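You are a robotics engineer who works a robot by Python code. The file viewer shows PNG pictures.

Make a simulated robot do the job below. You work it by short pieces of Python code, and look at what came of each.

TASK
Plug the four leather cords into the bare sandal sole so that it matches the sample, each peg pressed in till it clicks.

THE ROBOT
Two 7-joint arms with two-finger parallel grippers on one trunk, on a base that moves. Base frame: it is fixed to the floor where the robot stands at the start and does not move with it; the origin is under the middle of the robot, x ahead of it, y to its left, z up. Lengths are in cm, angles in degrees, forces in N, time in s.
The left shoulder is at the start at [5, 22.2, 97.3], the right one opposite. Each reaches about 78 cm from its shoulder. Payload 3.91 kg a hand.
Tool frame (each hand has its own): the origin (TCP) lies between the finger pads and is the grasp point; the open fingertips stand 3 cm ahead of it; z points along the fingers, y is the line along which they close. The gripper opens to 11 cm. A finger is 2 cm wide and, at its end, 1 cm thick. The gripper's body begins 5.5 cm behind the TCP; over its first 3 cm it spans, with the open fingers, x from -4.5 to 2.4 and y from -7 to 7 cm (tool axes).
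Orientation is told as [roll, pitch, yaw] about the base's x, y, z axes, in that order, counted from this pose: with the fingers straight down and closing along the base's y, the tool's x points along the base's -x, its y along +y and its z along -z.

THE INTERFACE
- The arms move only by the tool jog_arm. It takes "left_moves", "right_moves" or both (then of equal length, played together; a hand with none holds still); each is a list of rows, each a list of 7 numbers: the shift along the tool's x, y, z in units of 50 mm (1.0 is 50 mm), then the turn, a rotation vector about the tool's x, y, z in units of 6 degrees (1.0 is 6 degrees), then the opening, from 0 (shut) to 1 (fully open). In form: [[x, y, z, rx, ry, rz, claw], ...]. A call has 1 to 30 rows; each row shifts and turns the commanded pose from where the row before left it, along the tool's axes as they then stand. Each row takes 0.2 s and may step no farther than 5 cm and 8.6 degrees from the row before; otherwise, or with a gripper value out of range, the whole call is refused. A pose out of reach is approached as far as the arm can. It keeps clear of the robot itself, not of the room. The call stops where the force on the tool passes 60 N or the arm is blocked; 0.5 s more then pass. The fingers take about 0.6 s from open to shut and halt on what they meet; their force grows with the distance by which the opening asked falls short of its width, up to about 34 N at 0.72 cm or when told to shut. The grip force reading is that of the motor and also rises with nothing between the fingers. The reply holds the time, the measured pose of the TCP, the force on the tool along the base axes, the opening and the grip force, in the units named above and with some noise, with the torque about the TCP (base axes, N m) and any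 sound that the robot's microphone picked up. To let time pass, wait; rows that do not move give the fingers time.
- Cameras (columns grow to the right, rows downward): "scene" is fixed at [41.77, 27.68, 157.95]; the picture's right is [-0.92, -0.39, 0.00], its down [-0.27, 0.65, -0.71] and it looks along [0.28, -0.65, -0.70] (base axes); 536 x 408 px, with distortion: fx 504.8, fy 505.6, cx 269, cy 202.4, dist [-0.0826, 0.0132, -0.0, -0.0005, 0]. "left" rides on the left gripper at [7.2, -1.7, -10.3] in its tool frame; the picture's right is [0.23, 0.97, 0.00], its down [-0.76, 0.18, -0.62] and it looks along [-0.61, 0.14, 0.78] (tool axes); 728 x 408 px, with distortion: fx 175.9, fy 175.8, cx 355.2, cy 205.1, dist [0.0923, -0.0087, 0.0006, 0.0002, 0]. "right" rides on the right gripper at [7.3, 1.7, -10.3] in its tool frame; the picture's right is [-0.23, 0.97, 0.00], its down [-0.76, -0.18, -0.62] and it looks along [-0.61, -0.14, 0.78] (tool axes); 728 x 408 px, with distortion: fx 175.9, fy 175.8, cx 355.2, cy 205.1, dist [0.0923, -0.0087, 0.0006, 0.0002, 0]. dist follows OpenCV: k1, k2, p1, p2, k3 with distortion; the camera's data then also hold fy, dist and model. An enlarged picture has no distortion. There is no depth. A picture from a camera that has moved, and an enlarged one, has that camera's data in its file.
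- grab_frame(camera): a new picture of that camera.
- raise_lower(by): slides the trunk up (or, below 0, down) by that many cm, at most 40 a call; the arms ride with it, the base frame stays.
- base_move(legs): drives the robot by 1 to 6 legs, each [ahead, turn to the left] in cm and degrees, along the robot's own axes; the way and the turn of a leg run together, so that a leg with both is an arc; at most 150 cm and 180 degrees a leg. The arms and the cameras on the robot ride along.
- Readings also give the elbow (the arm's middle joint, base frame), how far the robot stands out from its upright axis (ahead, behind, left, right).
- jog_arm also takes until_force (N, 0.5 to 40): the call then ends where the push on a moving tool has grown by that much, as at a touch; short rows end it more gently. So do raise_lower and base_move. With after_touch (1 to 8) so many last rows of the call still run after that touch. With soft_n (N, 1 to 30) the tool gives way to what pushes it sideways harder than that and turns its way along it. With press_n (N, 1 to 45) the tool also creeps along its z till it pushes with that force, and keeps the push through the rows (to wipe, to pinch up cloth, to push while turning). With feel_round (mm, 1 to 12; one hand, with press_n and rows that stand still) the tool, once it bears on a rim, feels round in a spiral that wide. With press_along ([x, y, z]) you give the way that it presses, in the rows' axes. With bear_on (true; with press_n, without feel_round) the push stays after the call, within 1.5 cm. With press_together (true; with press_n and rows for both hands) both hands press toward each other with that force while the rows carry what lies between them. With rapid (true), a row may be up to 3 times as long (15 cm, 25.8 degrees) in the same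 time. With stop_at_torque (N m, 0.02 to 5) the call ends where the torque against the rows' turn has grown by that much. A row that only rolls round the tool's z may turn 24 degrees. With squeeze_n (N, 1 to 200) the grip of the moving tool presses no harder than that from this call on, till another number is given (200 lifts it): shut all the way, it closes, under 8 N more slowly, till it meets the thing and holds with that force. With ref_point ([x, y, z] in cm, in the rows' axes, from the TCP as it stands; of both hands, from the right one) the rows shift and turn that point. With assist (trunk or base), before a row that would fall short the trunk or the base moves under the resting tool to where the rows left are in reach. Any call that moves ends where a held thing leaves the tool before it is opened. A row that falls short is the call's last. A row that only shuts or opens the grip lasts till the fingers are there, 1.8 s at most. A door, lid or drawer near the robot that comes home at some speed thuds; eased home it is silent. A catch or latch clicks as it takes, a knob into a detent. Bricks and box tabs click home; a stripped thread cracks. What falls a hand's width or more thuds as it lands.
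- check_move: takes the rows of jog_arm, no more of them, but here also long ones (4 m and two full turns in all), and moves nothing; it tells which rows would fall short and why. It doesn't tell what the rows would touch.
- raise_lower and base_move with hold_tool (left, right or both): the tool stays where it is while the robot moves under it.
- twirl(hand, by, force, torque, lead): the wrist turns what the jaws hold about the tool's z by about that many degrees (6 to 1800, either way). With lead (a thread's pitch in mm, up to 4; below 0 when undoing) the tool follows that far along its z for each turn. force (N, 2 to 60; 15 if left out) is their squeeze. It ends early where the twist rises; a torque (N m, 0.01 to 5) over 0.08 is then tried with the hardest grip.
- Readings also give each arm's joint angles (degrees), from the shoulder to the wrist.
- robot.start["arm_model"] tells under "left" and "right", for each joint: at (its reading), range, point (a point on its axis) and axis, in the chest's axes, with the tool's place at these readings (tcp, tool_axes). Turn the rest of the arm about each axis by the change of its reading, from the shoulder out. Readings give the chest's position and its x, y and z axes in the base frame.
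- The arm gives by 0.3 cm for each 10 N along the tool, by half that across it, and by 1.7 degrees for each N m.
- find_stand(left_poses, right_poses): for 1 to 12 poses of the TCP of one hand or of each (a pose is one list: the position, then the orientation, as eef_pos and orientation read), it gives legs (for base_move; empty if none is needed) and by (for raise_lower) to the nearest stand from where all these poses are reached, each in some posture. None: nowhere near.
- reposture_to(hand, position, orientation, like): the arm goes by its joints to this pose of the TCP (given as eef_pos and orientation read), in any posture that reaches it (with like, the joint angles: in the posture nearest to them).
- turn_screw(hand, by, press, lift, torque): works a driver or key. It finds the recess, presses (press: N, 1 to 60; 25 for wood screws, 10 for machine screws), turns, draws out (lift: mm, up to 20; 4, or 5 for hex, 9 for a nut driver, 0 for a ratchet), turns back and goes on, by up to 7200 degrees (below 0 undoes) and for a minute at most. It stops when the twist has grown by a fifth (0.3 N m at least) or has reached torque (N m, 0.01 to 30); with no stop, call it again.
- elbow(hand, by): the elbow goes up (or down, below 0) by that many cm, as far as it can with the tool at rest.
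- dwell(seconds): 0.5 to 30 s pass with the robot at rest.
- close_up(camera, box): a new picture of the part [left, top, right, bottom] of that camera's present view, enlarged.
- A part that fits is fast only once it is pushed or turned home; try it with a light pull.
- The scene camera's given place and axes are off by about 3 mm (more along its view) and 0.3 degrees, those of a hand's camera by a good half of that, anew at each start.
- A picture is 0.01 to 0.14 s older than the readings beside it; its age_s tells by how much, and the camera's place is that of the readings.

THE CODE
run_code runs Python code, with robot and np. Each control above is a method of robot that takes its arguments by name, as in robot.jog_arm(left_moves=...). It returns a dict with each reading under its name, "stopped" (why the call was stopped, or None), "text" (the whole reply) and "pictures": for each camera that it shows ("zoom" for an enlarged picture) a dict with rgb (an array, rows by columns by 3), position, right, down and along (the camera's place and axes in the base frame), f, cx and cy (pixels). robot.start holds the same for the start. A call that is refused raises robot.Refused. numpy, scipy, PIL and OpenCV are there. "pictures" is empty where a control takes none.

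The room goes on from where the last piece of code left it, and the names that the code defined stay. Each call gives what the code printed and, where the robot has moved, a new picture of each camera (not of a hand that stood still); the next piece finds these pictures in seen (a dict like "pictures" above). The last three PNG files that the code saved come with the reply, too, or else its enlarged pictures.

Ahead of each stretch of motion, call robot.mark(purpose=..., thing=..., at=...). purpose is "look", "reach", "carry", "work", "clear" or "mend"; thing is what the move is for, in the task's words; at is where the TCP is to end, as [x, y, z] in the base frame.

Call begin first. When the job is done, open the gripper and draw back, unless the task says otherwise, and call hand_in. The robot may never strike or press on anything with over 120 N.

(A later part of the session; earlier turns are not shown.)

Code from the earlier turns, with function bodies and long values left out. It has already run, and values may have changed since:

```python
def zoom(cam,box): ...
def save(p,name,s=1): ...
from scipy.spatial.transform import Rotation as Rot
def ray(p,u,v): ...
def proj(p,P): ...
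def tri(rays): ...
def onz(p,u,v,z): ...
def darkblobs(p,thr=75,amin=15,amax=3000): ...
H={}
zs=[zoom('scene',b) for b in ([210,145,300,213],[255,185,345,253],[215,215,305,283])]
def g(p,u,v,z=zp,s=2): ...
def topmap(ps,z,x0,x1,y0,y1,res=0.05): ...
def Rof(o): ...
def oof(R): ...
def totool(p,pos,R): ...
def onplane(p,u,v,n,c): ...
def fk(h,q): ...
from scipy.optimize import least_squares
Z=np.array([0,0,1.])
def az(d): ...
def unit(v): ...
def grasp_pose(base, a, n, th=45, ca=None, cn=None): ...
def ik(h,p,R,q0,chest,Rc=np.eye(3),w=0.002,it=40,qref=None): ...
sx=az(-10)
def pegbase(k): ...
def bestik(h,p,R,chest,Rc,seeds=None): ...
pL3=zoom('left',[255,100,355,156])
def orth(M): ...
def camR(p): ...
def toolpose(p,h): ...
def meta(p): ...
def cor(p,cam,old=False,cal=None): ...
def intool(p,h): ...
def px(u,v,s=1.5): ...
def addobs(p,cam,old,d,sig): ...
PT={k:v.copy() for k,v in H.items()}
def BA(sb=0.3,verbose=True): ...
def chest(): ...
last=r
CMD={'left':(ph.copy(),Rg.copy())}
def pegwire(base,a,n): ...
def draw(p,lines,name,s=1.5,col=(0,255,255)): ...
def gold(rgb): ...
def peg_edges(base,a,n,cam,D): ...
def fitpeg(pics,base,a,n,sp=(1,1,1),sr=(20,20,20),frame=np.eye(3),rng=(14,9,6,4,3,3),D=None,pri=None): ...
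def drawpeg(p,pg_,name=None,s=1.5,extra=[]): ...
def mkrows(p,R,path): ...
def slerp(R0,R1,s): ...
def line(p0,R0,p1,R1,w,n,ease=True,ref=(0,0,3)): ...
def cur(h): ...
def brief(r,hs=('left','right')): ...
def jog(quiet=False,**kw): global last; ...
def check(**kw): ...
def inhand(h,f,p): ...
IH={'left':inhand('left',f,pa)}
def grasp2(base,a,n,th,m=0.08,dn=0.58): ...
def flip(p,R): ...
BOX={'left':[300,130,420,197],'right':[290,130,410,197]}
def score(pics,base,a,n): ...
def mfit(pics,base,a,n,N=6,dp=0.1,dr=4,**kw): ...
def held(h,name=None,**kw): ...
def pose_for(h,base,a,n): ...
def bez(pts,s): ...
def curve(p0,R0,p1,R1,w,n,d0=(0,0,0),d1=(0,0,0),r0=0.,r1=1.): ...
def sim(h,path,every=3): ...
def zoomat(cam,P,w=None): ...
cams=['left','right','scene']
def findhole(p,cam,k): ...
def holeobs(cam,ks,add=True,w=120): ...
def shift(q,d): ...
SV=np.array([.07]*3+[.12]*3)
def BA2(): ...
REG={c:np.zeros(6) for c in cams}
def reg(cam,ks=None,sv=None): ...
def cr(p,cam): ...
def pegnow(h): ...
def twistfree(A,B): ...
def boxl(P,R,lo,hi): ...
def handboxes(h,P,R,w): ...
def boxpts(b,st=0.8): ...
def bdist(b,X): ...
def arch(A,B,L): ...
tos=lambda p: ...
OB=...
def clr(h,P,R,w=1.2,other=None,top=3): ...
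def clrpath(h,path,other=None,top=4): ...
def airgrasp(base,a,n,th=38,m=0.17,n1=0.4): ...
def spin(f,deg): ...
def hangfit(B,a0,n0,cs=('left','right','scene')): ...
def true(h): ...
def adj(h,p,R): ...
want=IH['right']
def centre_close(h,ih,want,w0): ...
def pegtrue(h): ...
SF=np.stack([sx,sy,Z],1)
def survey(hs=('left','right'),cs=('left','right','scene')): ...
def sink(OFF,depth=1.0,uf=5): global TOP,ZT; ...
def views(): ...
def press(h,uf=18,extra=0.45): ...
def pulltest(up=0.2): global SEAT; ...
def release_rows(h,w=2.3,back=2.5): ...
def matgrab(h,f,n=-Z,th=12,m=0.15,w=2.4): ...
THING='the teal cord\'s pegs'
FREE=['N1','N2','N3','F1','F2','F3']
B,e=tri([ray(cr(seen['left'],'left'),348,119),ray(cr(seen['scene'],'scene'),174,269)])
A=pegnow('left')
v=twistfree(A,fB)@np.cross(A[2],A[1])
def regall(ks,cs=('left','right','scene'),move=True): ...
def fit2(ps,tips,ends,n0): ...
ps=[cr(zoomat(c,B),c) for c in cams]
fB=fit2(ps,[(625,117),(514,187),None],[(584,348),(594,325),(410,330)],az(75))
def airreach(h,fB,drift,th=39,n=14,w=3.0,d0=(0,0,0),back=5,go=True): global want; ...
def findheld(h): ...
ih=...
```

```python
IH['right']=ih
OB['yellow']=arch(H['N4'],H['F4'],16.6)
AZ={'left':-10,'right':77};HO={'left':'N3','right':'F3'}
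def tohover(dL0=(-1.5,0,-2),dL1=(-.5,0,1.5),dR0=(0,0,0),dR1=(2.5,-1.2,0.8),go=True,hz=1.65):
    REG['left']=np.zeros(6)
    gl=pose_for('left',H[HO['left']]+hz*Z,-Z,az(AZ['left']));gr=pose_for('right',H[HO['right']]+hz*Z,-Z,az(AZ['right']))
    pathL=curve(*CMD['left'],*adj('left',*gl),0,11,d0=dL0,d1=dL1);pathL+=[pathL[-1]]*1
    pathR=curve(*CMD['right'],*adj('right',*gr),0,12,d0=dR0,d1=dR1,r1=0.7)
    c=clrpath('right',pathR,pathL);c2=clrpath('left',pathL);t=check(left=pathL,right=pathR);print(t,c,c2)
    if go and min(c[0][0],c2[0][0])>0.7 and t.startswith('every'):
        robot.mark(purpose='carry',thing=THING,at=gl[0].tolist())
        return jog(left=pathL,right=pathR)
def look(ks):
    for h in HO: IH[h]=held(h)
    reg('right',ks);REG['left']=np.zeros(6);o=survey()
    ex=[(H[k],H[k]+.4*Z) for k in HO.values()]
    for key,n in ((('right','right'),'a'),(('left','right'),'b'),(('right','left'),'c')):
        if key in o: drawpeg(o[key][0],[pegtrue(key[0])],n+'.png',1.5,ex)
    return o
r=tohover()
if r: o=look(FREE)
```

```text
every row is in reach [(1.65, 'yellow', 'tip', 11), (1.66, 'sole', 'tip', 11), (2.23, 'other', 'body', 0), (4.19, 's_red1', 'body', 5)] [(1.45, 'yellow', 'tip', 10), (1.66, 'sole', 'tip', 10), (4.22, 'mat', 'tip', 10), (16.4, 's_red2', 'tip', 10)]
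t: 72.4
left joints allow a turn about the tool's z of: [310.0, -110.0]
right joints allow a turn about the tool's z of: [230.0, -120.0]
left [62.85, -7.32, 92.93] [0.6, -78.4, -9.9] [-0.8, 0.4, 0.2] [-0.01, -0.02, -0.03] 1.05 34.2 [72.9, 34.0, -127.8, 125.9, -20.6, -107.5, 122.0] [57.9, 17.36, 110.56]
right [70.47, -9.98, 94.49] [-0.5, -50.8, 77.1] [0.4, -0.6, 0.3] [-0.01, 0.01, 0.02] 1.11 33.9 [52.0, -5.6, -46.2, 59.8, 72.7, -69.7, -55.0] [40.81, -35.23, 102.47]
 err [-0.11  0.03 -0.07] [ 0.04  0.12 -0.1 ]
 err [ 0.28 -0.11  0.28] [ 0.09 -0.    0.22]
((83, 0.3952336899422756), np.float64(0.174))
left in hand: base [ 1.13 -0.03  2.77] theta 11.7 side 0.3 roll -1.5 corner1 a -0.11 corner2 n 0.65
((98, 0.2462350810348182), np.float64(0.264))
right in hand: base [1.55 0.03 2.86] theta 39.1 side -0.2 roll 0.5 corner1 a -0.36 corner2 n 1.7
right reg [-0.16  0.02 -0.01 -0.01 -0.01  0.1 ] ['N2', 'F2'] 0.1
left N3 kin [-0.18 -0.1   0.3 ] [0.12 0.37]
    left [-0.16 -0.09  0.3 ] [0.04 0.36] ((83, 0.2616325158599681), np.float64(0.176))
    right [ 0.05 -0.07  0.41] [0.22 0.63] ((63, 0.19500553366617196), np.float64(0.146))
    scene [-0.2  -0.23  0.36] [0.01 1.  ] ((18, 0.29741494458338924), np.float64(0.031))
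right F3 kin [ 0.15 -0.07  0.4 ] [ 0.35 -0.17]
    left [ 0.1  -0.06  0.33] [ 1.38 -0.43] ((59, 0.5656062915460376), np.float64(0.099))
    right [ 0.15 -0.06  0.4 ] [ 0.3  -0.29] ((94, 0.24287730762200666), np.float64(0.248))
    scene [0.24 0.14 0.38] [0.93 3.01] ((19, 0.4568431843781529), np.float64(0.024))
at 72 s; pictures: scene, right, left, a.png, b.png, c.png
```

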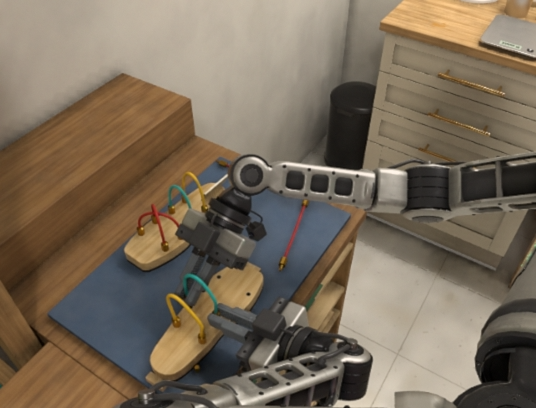

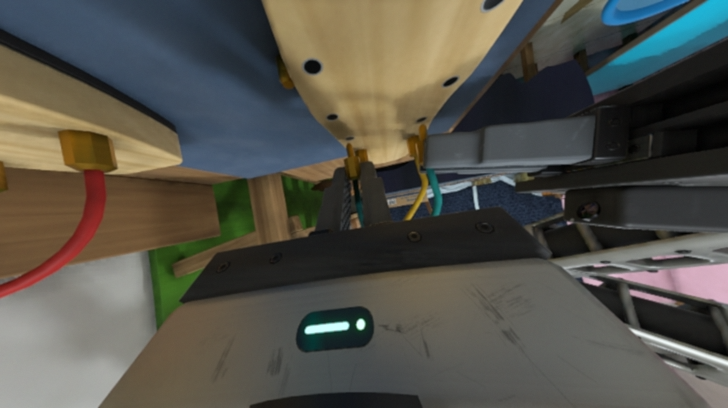

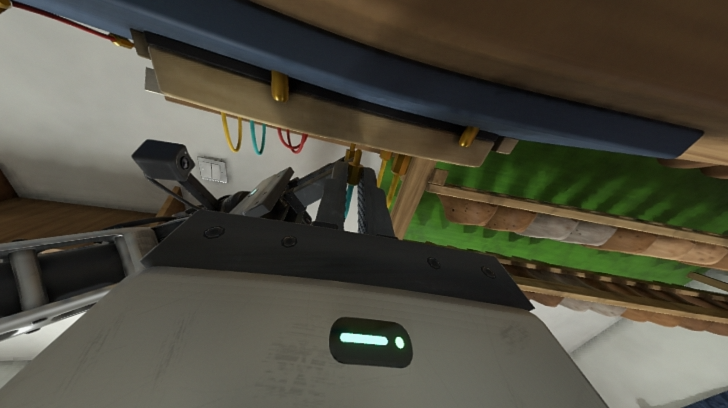

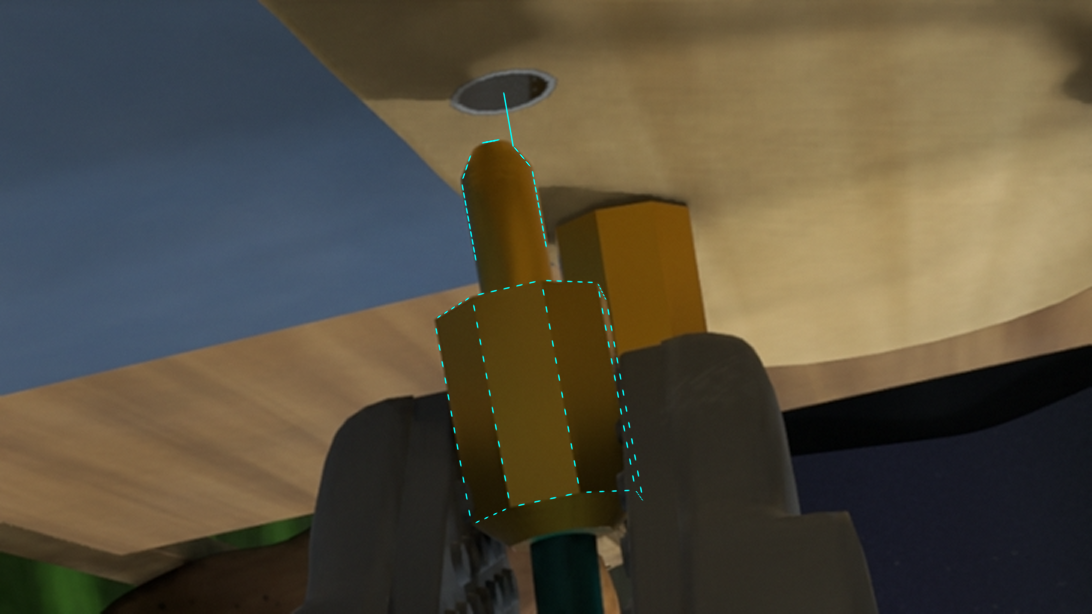

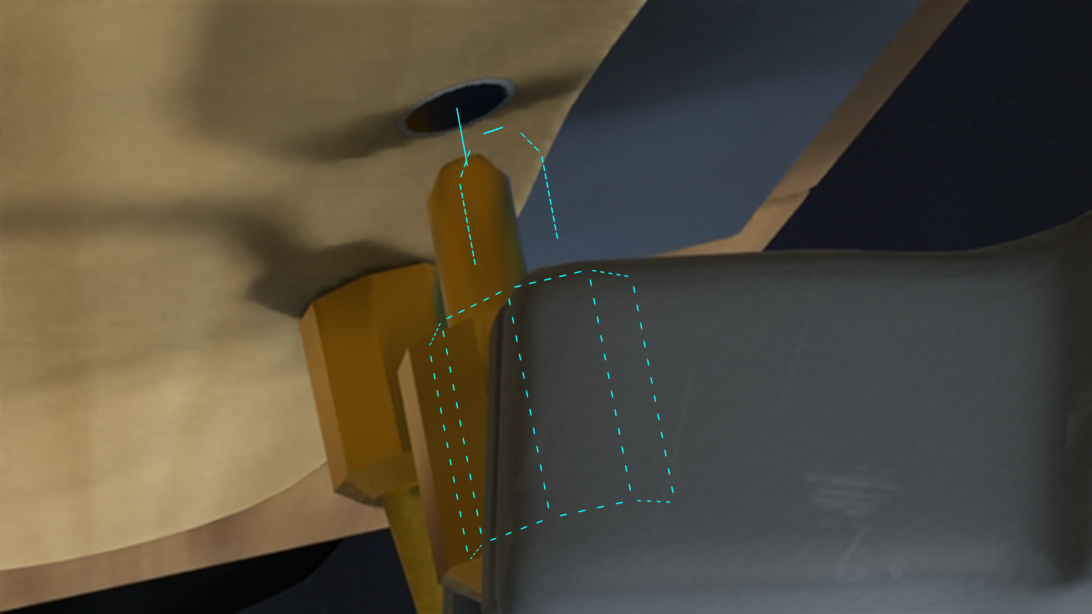

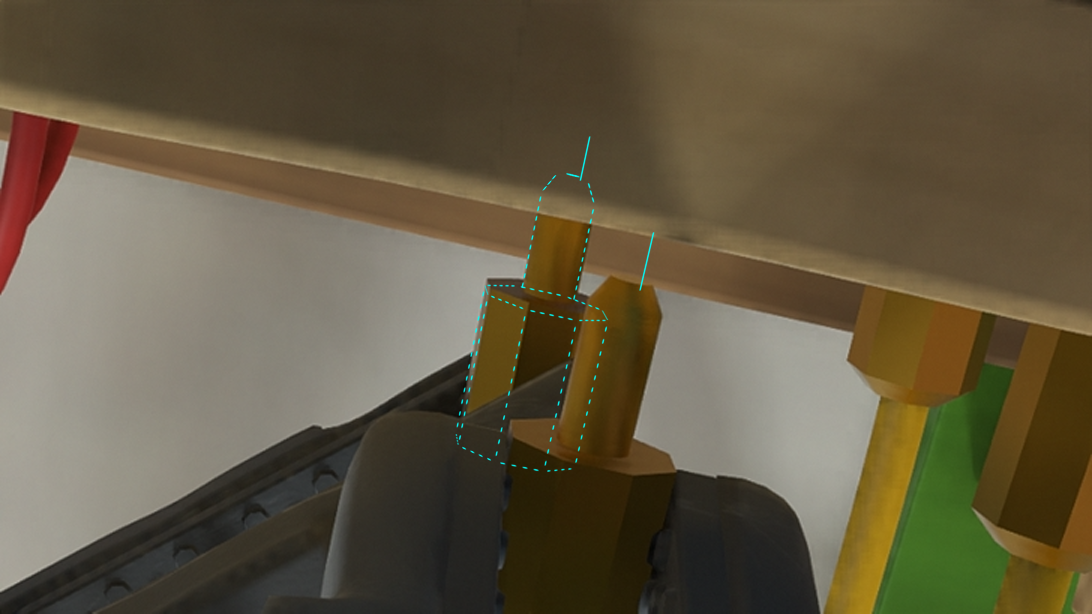

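```python
OFF={'left':SF@[0.05,-0.09,0.41],'right':SF@[0.15,-0.065,0.40]}
r=sink(OFF,depth=0.6)
dep={h:ZT[h]-pegnow(h)[0][2] for h in HO}
if min(dep.values())>0.35:
    r1=press('left',uf=22,extra=0.6);r2=press('right',uf=22,extra=1.1)
views()
```

```text
t: 74.0
left joints allow a turn about the tool's z of: [310.0, -110.0]
right joints allow a turn about the tool's z of: [230.0, -110.0]
left [62.78, -7.05, 92.32] [-0.6, -78.7, -8.8] [-2.0, -0.7, 3.9] [-0.05, -0.05, -0.04] 1.05 34.3 [63.7, 38.2, -119.2, 124.4, -27.8, -103.5, 115.4] [56.06, 19.79, 107.56]
right [70.44, -9.83, 93.62] [-0.4, -50.6, 77.0] [1.2, -1.3, 3.8] [-0.07, -0.06, -0.01] 1.11 34.1 [51.3, -5.8, -46.5, 59.2, 72.4, -69.0, -55.6] [40.61, -35.28, 102.17]
 err [-0.01  0.03  0.2 ] [-0.19 -0.09 -0.21]
 err [ 0.2  -0.19  0.25] [-0.07  0.1   0.02]
depth {'left': np.float64(0.33), 'right': np.float64(0.63)}
at 74 s; pictures: scene, right, left, a.png, b.png, c.png
```

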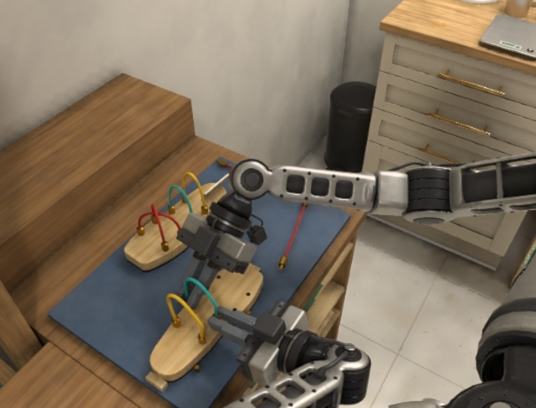

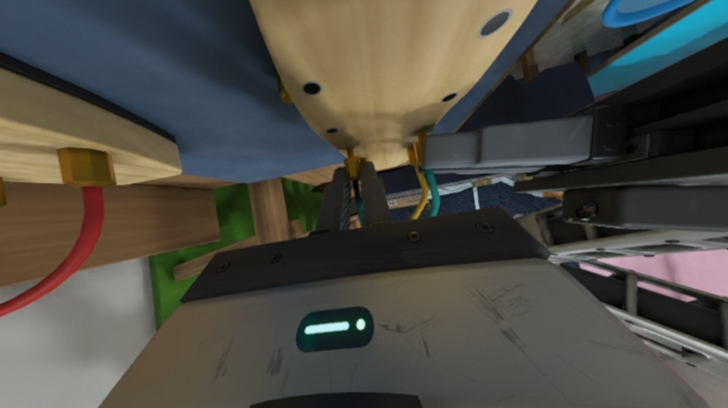

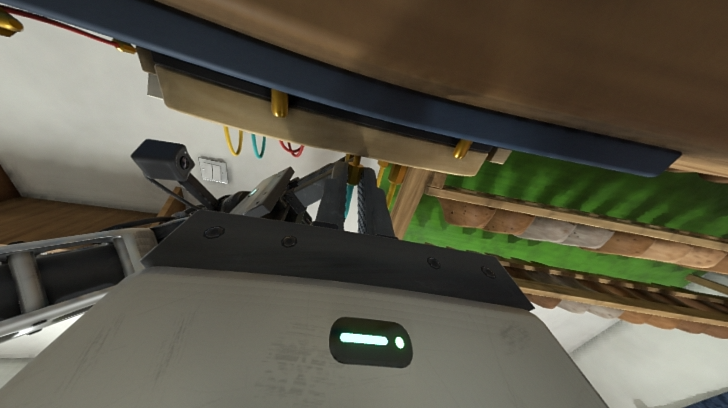

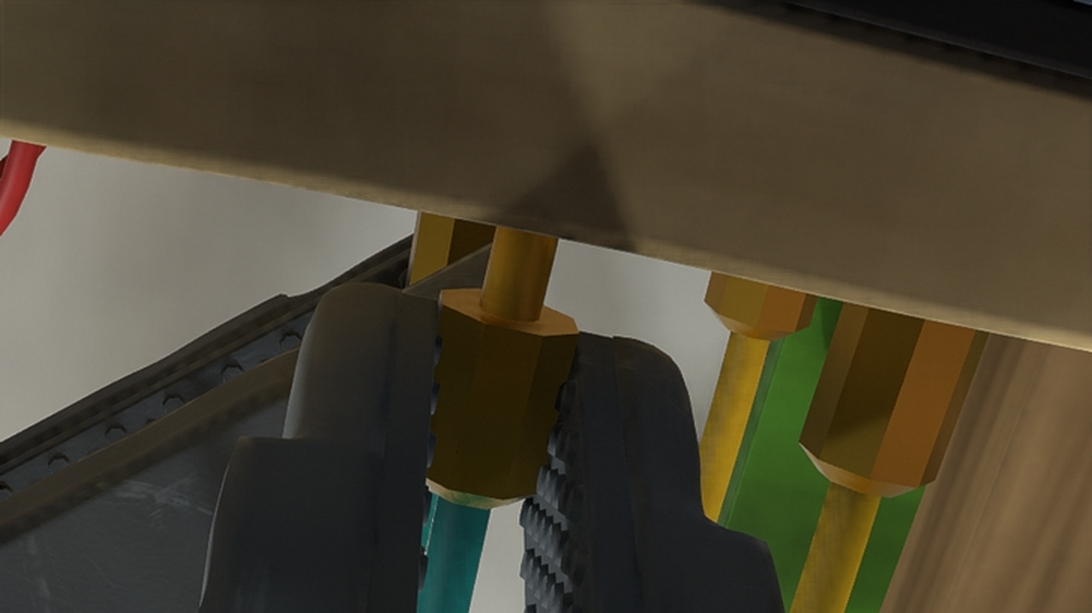

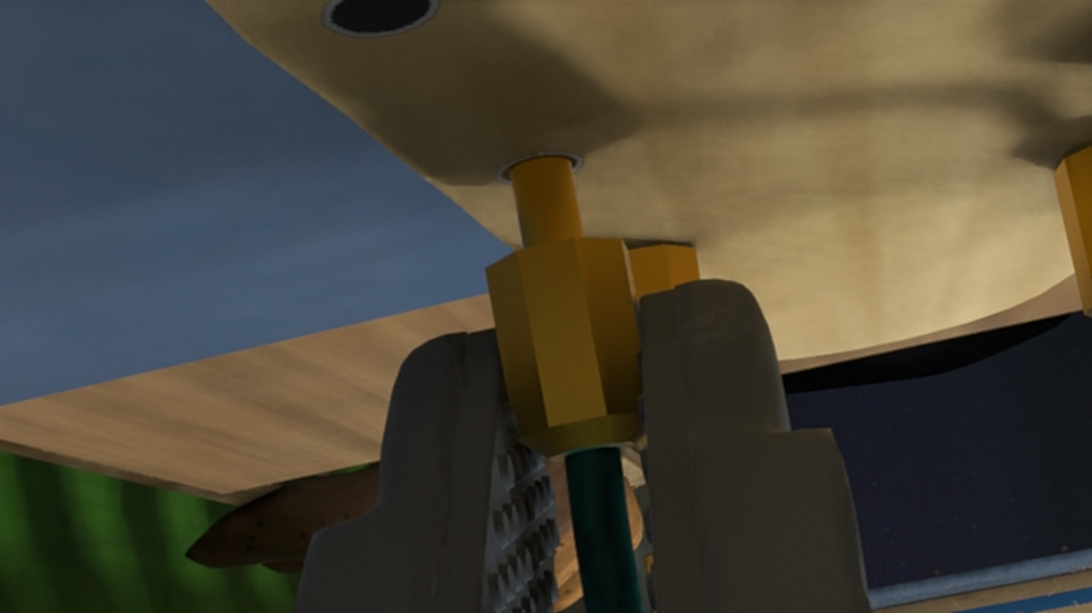

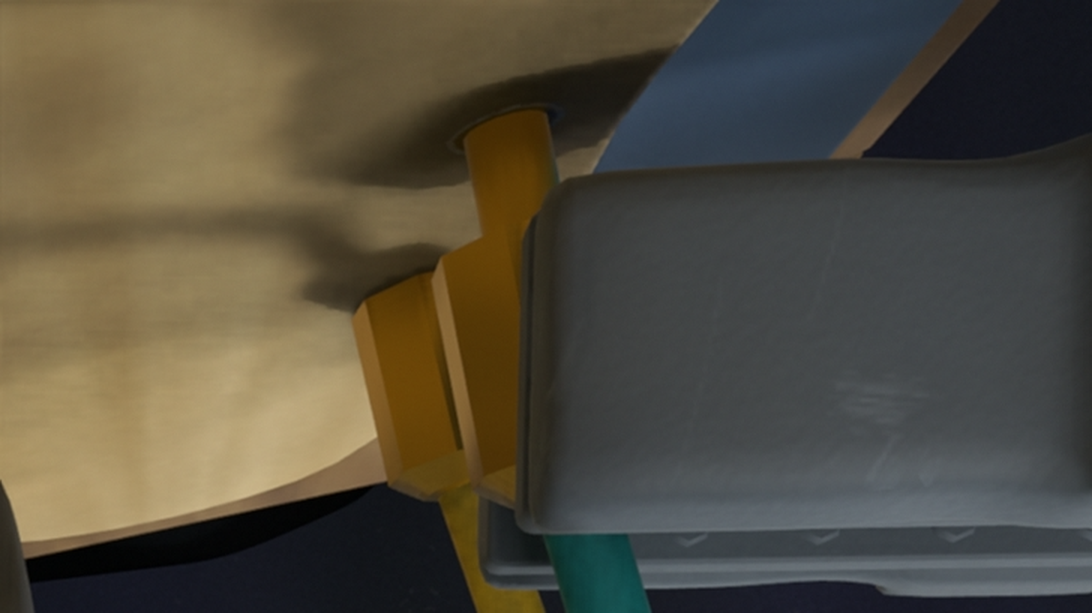

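```python
def press(h,uf=20,extra=0.6):
    p0,R0_=CMD[h];tot=p0[2]-(TOP[h][2]-1.2-extra);n=int(np.ceil(tot/0.2))
    robot.mark(purpose='work',thing=THING,at=(TOP[h]-1.2*Z).tolist())
    r=jog(**{h:[(p0-tot*min(i,n)/n*Z,R0_,0) for i in range(1,n+2)]},until_force=uf);print('depth',h,round(ZT[h]-pegnow(h)[0][2],2));return r
r1=press('left',extra=0.6);r2=press('right',extra=1.1);views()
```

```text
t: 75.8
left joints allow a turn about the tool's z of: [310.0, -110.0]
heard: snap
left [62.78, -7.15, 91.47] [-1.1, -79.3, -8.1] [-2.9, -0.5, 12.7] [-0.09, -0.24, -0.01] 1.05 33.8 [59.7, 38.8, -116.4, 122.6, -31.0, -102.1, 114.1] [55.3, 20.25, 106.11]
 err [-0.07  0.12  0.59] [-0.34 -0.75 -0.15]
depth left 1.14
t: 78.0
right joints allow a turn about the tool's z of: [230.0, -110.0]
heard: snap
right [70.37, -9.87, 92.78] [-1.1, -51.3, 77.4] [-0.7, -6.8, 18.2] [0.06, -0.01, -0.03] 1.11 34.3 [50.5, -6.0, -46.3, 58.0, 72.7, -67.9, -57.7] [40.52, -34.9, 101.7]
 err [ 0.17 -0.13  1.21] [ 0.51 -0.52  0.16]
depth right 1.38
at 78 s; pictures: scene, right, left, a.png, b.png, c.png
```

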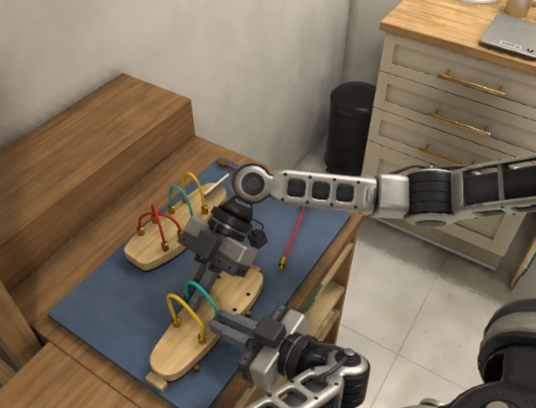

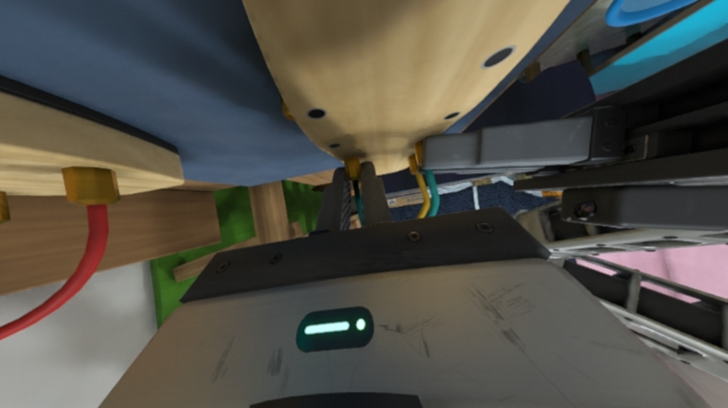

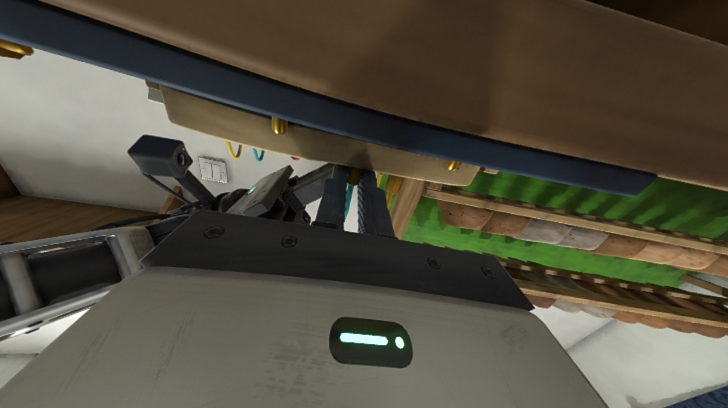

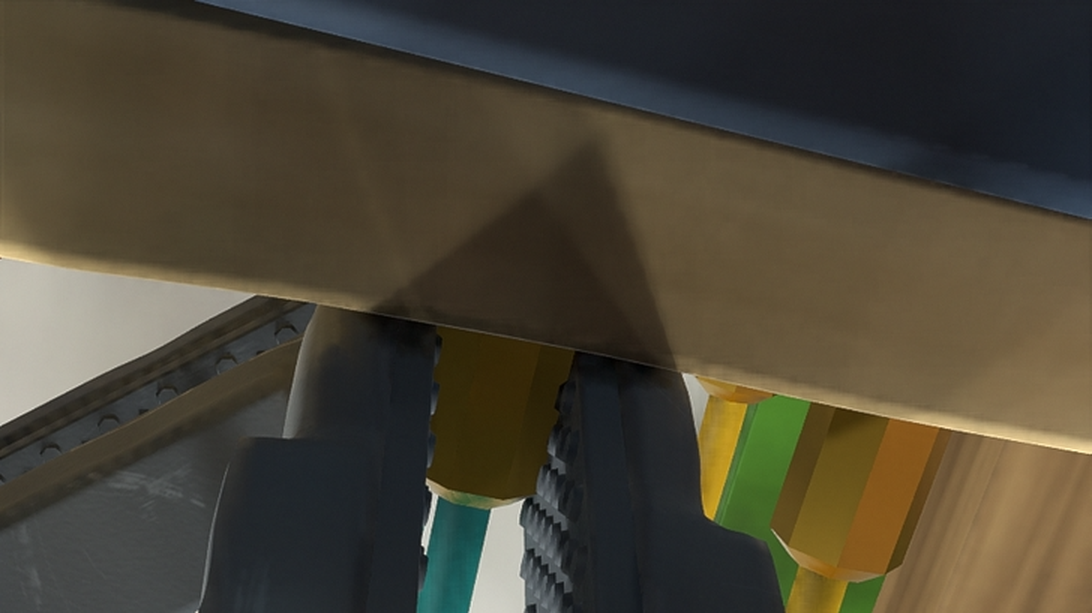

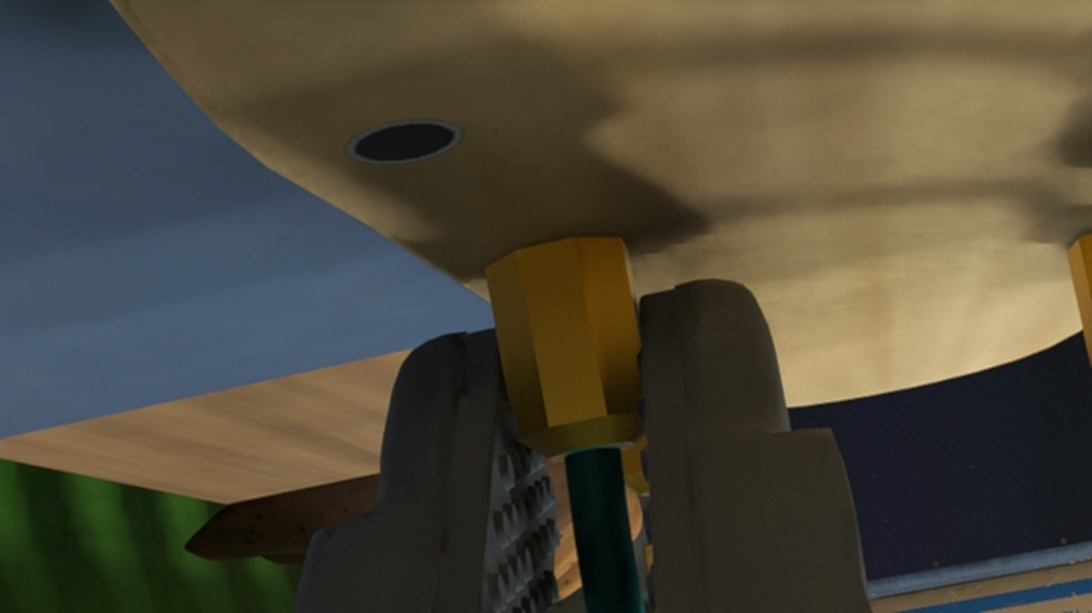

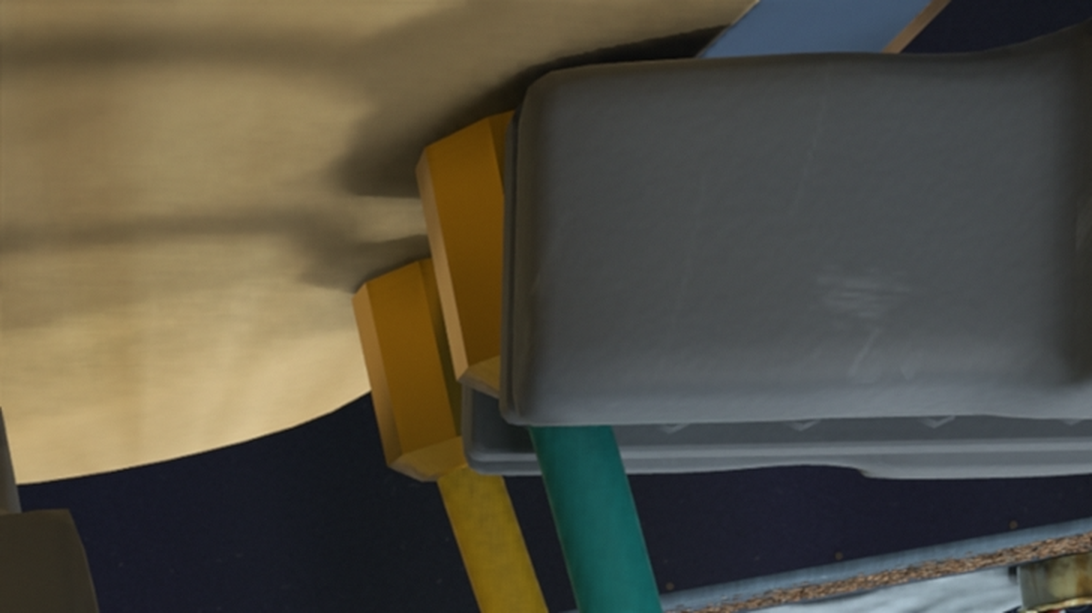

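```python
r=pulltest(0.12);views()
OB['teal']=arch(H['N3'],H['F3'],14.8)
rb=fitpeg([cor(pL3,'left'),cor(zs[2],'scene')],PT['rB_left']-1.2*az(95),az(95),-Z,sp=(1,1,.05),sr=(.1,.1,20));print(rb)
ta=unit(np.r_[rb[1][:2],0]);tb=np.r_[rb[0][:2],87.79]
pg,Rg=grasp2(tb,ta,-Z,12,m=.17)
relL,relR=release_rows('left',2.0),release_rows('right')
pathL=curve(*relL[-1][:2],pg+0.8*Z,Rg,2.5,21,d0=(-3,-3,4),d1=(-1,0,8),r0=0.0,r1=0.92)
pW,RW=grasp_pose(np.array([67,-46,100.]),-Z,az(72),38)
pathR=curve(*relR[-1][:2],pW,RW,3.5,12,d0=-8*relR[-1][1][:,2]);pathR+=[pathR[-1]]*9
print(check(left=relL+pathL,right=relR+pathR));print(clrpath('left',pathL,pathR,5));print(clrpath('right',pathR),clrpath('left',relL));sim('left',relL+pathL,5)
def maxstep(h,path): a=np.array(mkrows(*CMD[h],path));return np.linalg.norm(a[:,:3],axis=1).max()*5,np.linalg.norm(a[:,3:6],axis=1).max()*6
print(maxstep('left',relL+pathL),maxstep('right',relR+pathR))
```

```text
t: 79.1
left_mean force: [-0.13, -3.54, -4.0]
right_mean force: [1.57, -1.94, 0.1]
left joints allow a turn about the tool's z of: [310.0, -110.0]
right joints allow a turn about the tool's z of: [230.0, -110.0]
left [62.88, -7.11, 91.39] [-2.0, -78.0, -7.7] [0.0, -3.5, -3.4] [-0.09, 0.09, -0.14] 1.05 33.6 [60.1, 39.5, -115.8, 123.8, -29.7, -101.3, 113.6] [55.18, 20.81, 106.49]
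right [70.42, -9.83, 92.93] [-0.2, -50.4, 76.9] [2.0, -1.4, 0.5] [-0.06, -0.04, -0.02] 1.11 34.0 [50.9, -6.0, -46.5, 58.6, 72.2, -68.8, -56.3] [40.77, -35.2, 101.88]
 err [-0.02  0.04 -0.11] [-0.32  0.62 -0.36]
 err [0.17 0.05 0.09] [-0.25  0.25  0.14]
(array([ 60.94, -23.59,  87.7 ]), array([-0.11,  0.99, -0.  ]), array([ 0., -0., -1.]), (238, 0.5280444145215044))
every row is in reach
[(0.82, 'mat', 'tip', 20), (1.61, 'sole', 'tip', 0), (1.96, 'teal', 'tip', 1), (2.38, 'yellow', 'tip', 0), (5.38, 'other', 'tip', 0)]
[(1.87, 'teal', 'tip', 0), (2.8, 'sole', 'tip', 0), (4.79, 'yellow', 'tip', 0), (5.36, 'mat', 'tip', 0)] [(-0.05, 'teal', 'tip', 0), (0.1, 'sole', 'tip', 0), (0.91, 'yellow', 'tip', 2), (2.66, 'mat', 'tip', 0)]
4 [60.4 -6.8 92.2] [  59.   38. -117.  127.  -32. -107.  112.] 0.0 [ 55.  20. 106.]
9 [59.4 -9.3 95. ] [  70.   41. -111.  138.   -5.  -97.   93.] 0.0 [ 57.  21. 111.]
14 [ 59.2 -15.7  96.9] [ 84.  32. -99. 128.  44. -85.  66.] 0.0 [ 60.  15. 116.]
19 [ 60.1 -22.5  95.5] [ 87.  14. -96.  95.  77. -85.  29.] 0.0 [ 60.   6. 118.]
24 [ 61.  -25.3  91.8] [ 83.  -0. -98.  67.  87. -92.   2.] 0.0 [ 58.  -1. 115.]
25 [ 61.1 -25.3  91.1] [ 82.  -1. -98.  66.  87. -92.   2.] 0.0 [ 58.  -1. 115.]
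(np.float64(1.9247997885991803), np.float64(6.9484876348085916)) (np.float64(5.376199474951323), np.float64(0.47176345797037933))
at 79 s; pictures: scene, a.png, b.png, c.png
```

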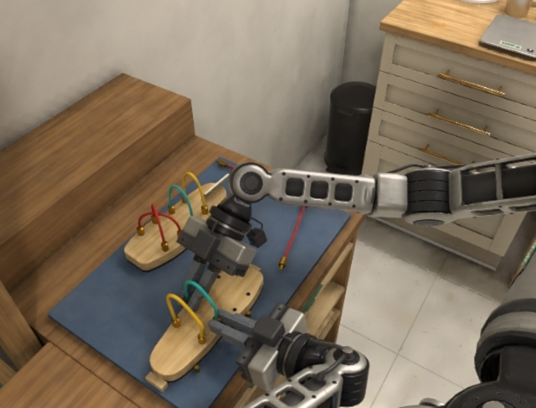

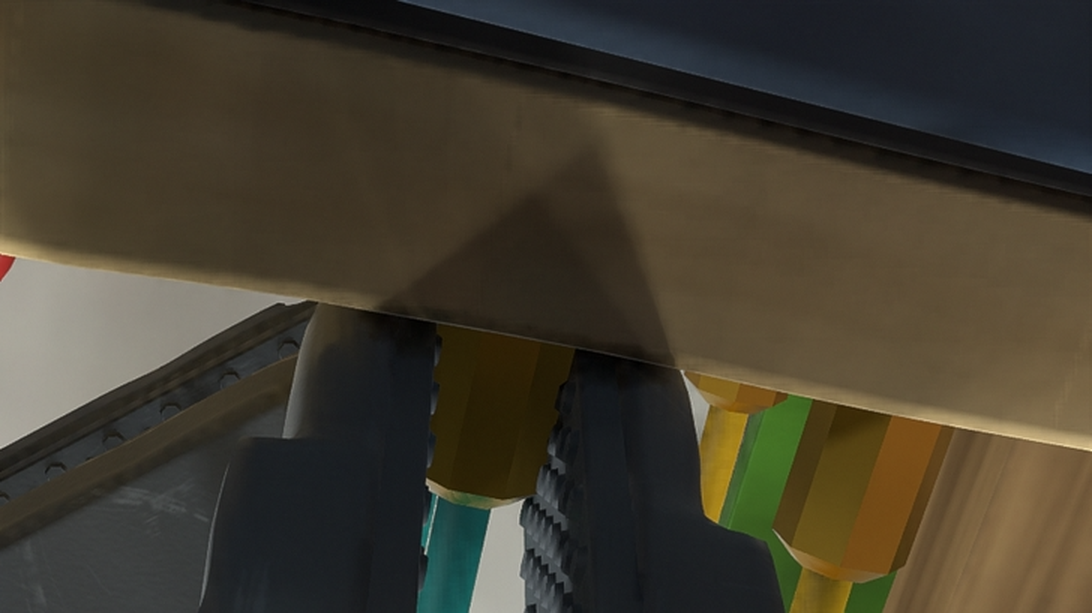

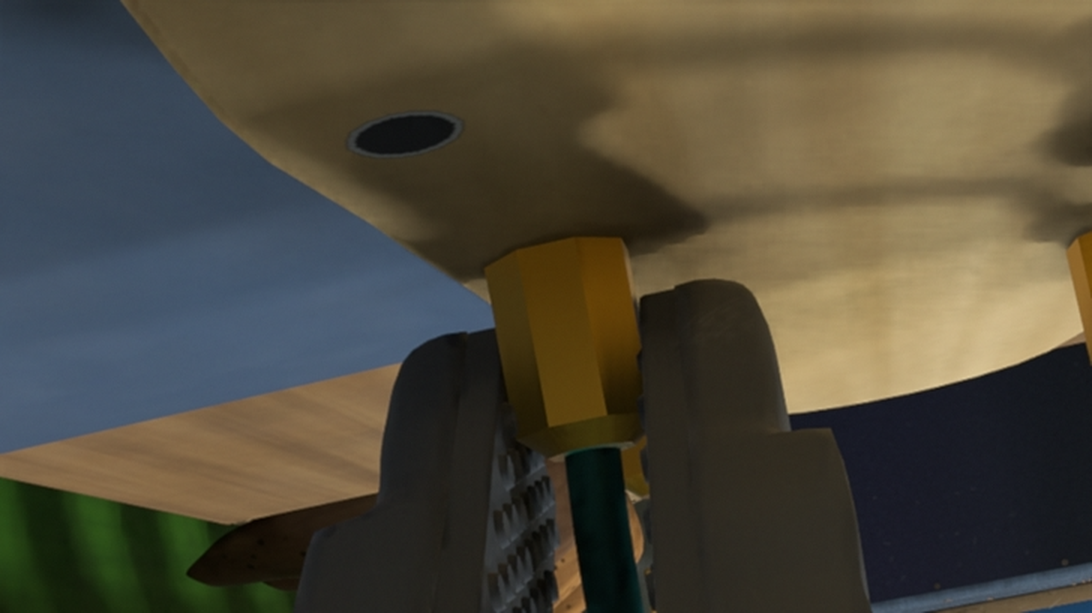

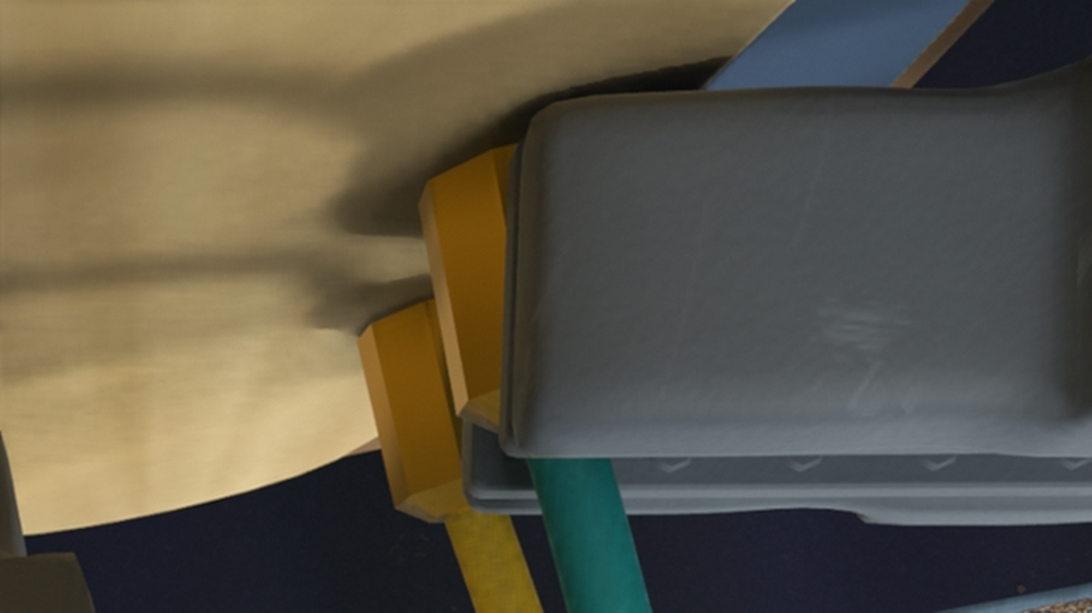

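```python
r=jog(left=[(SEAT['left'][0]-0.1*Z,SEAT['left'][1],0)]*3,right=[(SEAT['right'][0]+0.35*Z,SEAT['right'][1],0)]*3)
save(zoom('right',BOX['right']),'b.png',1.5)
pathR=curve(*relR[-1][:2],pW,RW,3.5,15,d0=-8*relR[-1][1][:,2]);pathR+=[pathR[-1]]*6
print(clrpath('left',pathL,pathR,5))
if r['right_mean force'][2]<-1:
    robot.mark(purpose='clear',thing='the teal cord',at=relL[-1][0].tolist())
    r=jog(left=relL,right=relR)
    if not r['stopped']:
        THING='the first red cord\'s pegs'
        robot.mark(purpose='reach',thing=THING,at=pg.tolist())
        r=jog(left=pathL,right=pathR)
        pa=zoom('left',BOX['left']);f=mfit([cor(pa,'left')],tb,ta,-Z,sp=(1,1,.05),sr=(.1,.1,20),dr=0,dp=.15,pri=tb);print(f);inhand('left',f,pa);drawpeg(cor(pa,'left'),[f[:3]],'a.png')
        save(zoom('scene',[110,170,330,390]),'c.png',2)
```

```text
t: 79.8
left_mean force: [-0.56, -0.73, 0.77]
right_mean force: [0.14, -4.06, 0.08]
left joints allow a turn about the tool's z of: [310.0, -110.0]
right joints allow a turn about the tool's z of: [230.0, -110.0]
left [62.87, -7.14, 91.35] [-1.3, -78.5, -8.1] [-0.9, -0.5, 2.0] [-0.02, -0.05, 0.01] 1.05 34.0 [59.8, 39.1, -115.8, 123.3, -30.1, -101.9, 113.6] [55.34, 20.31, 106.3]
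right [70.45, -9.81, 92.97] [0.0, -50.1, 76.7] [0.0, -3.4, -1.4] [-0.16, -0.01, 0.01] 1.11 34.3 [51.1, -6.2, -46.6, 58.3, 72.0, -68.9, -56.1] [40.55, -35.07, 101.76]
 err [ 0.1   0.06 -0.03] [-0.23  0.13 -0.11]
 err [ 0.09  0.03 -0.14] [-0.38  0.41  0.3 ]
[(0.82, 'mat', 'tip', 20), (1.61, 'sole', 'tip', 0), (1.96, 'teal', 'tip', 1), (2.38, 'yellow', 'tip', 0), (5.27, 'other', 'tip', 0)]
at 80 s; pictures: scene, b.png
```

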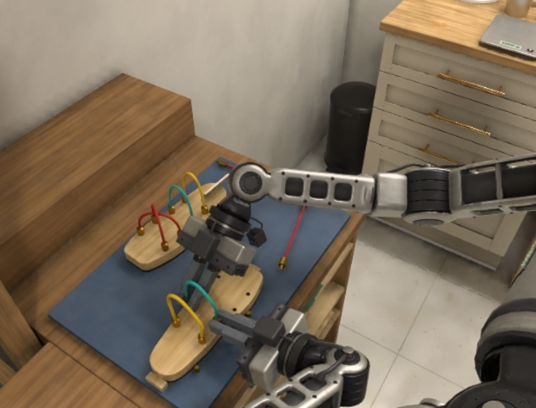

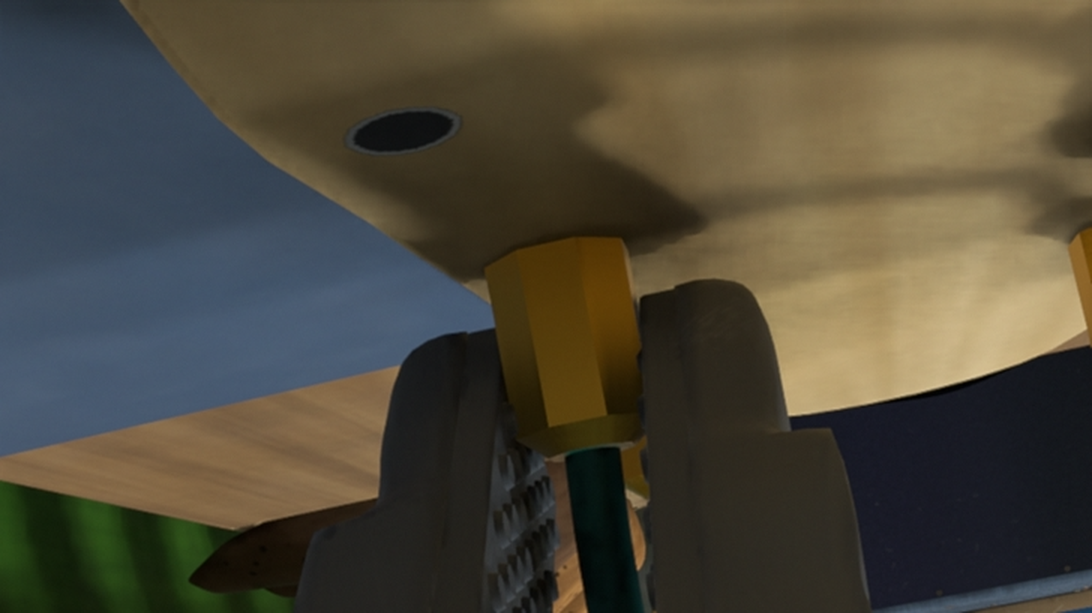

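```python
robot.mark(purpose='clear',thing='the teal cord',at=relL[-1][0].tolist())
r=jog(left=relL,right=relR)
if not r['stopped']:
    THING='the first red cord\'s pegs'
    robot.mark(purpose='reach',thing=THING,at=pg.tolist())
    r=jog(left=pathL,right=pathR)
    pa=zoom('left',BOX['left']);f=mfit([cor(pa,'left')],tb,ta,-Z,sp=(1,1,.05),sr=(.1,.1,20),dr=0,dp=.15,pri=tb);print(f);inhand('left',f,pa);drawpeg(cor(pa,'left'),[f[:3]],'a.png')
```

```text
t: 81.7
left joints allow a turn about the tool's z of: [300.0, -110.0]
right joints allow a turn about the tool's z of: [230.0, -120.0]
left [60.46, -6.64, 92.33] [-1.3, -78.4, -8.2] [-0.4, -0.5, 0.6] [0.0, -0.01, 0.02] 2.01 0.1 [56.2, 39.9, -113.9, 127.9, -33.5, -105.3, 109.7] [54.63, 20.56, 105.24]
right [69.85, -11.64, 94.81] [0.3, -50.5, 76.4] [-0.6, -1.1, -0.5] [0.02, -0.03, 0.03] 2.3 0.0 [51.3, -3.0, -45.3, 63.5, 73.1, -71.8, -53.7] [40.45, -36.65, 101.99]
 err [0.1  0.04 0.  ] [-0.28  0.29 -0.2 ]
 err [0.08 0.04 0.23] [-0.06  0.43  0.06]
t: 86.3
left joints allow a turn about the tool's z of: [170.0, -170.0]
right joints allow a turn about the tool's z of: [250.0, -90.0]
left [61.08, -25.3, 91.24] [0.0, 11.9, -83.8] [-0.1, 0.1, -0.4] [0.01, 0.02, -0.01] 2.54 0.0 [80.2, -0.2, -94.5, 66.9, 83.1, -94.0, 2.2] [57.59, -0.93, 114.1]
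right [66.37, -48.27, 102.99] [0.2, -51.9, 71.9] [-0.2, 0.3, 0.2] [0.0, 0.0, 0.01] 3.5 0.0 [62.1, 28.6, -26.1, 50.4, 90.9, -100.1, -77.5] [35.43, -52.56, 108.69]
 err [-0.01  0.02  0.06] [-0.02  0.11  0.12]
 err [0.13 0.13 0.03] [-0.22  0.3   0.02]
(array([ 61.  , -23.52,  87.79]), array([-0.09,  1.  , -0.  ]), array([ 0., -0., -1.]), (115, 0.2606792328663336), np.float64(0.225))
left in hand: base [1.04 0.09 3.71] theta 12.0 side 0.9 roll 0.1 corner1 a -0.22 corner2 n -0.27
at 86 s; pictures: scene, right, left, a.png
```

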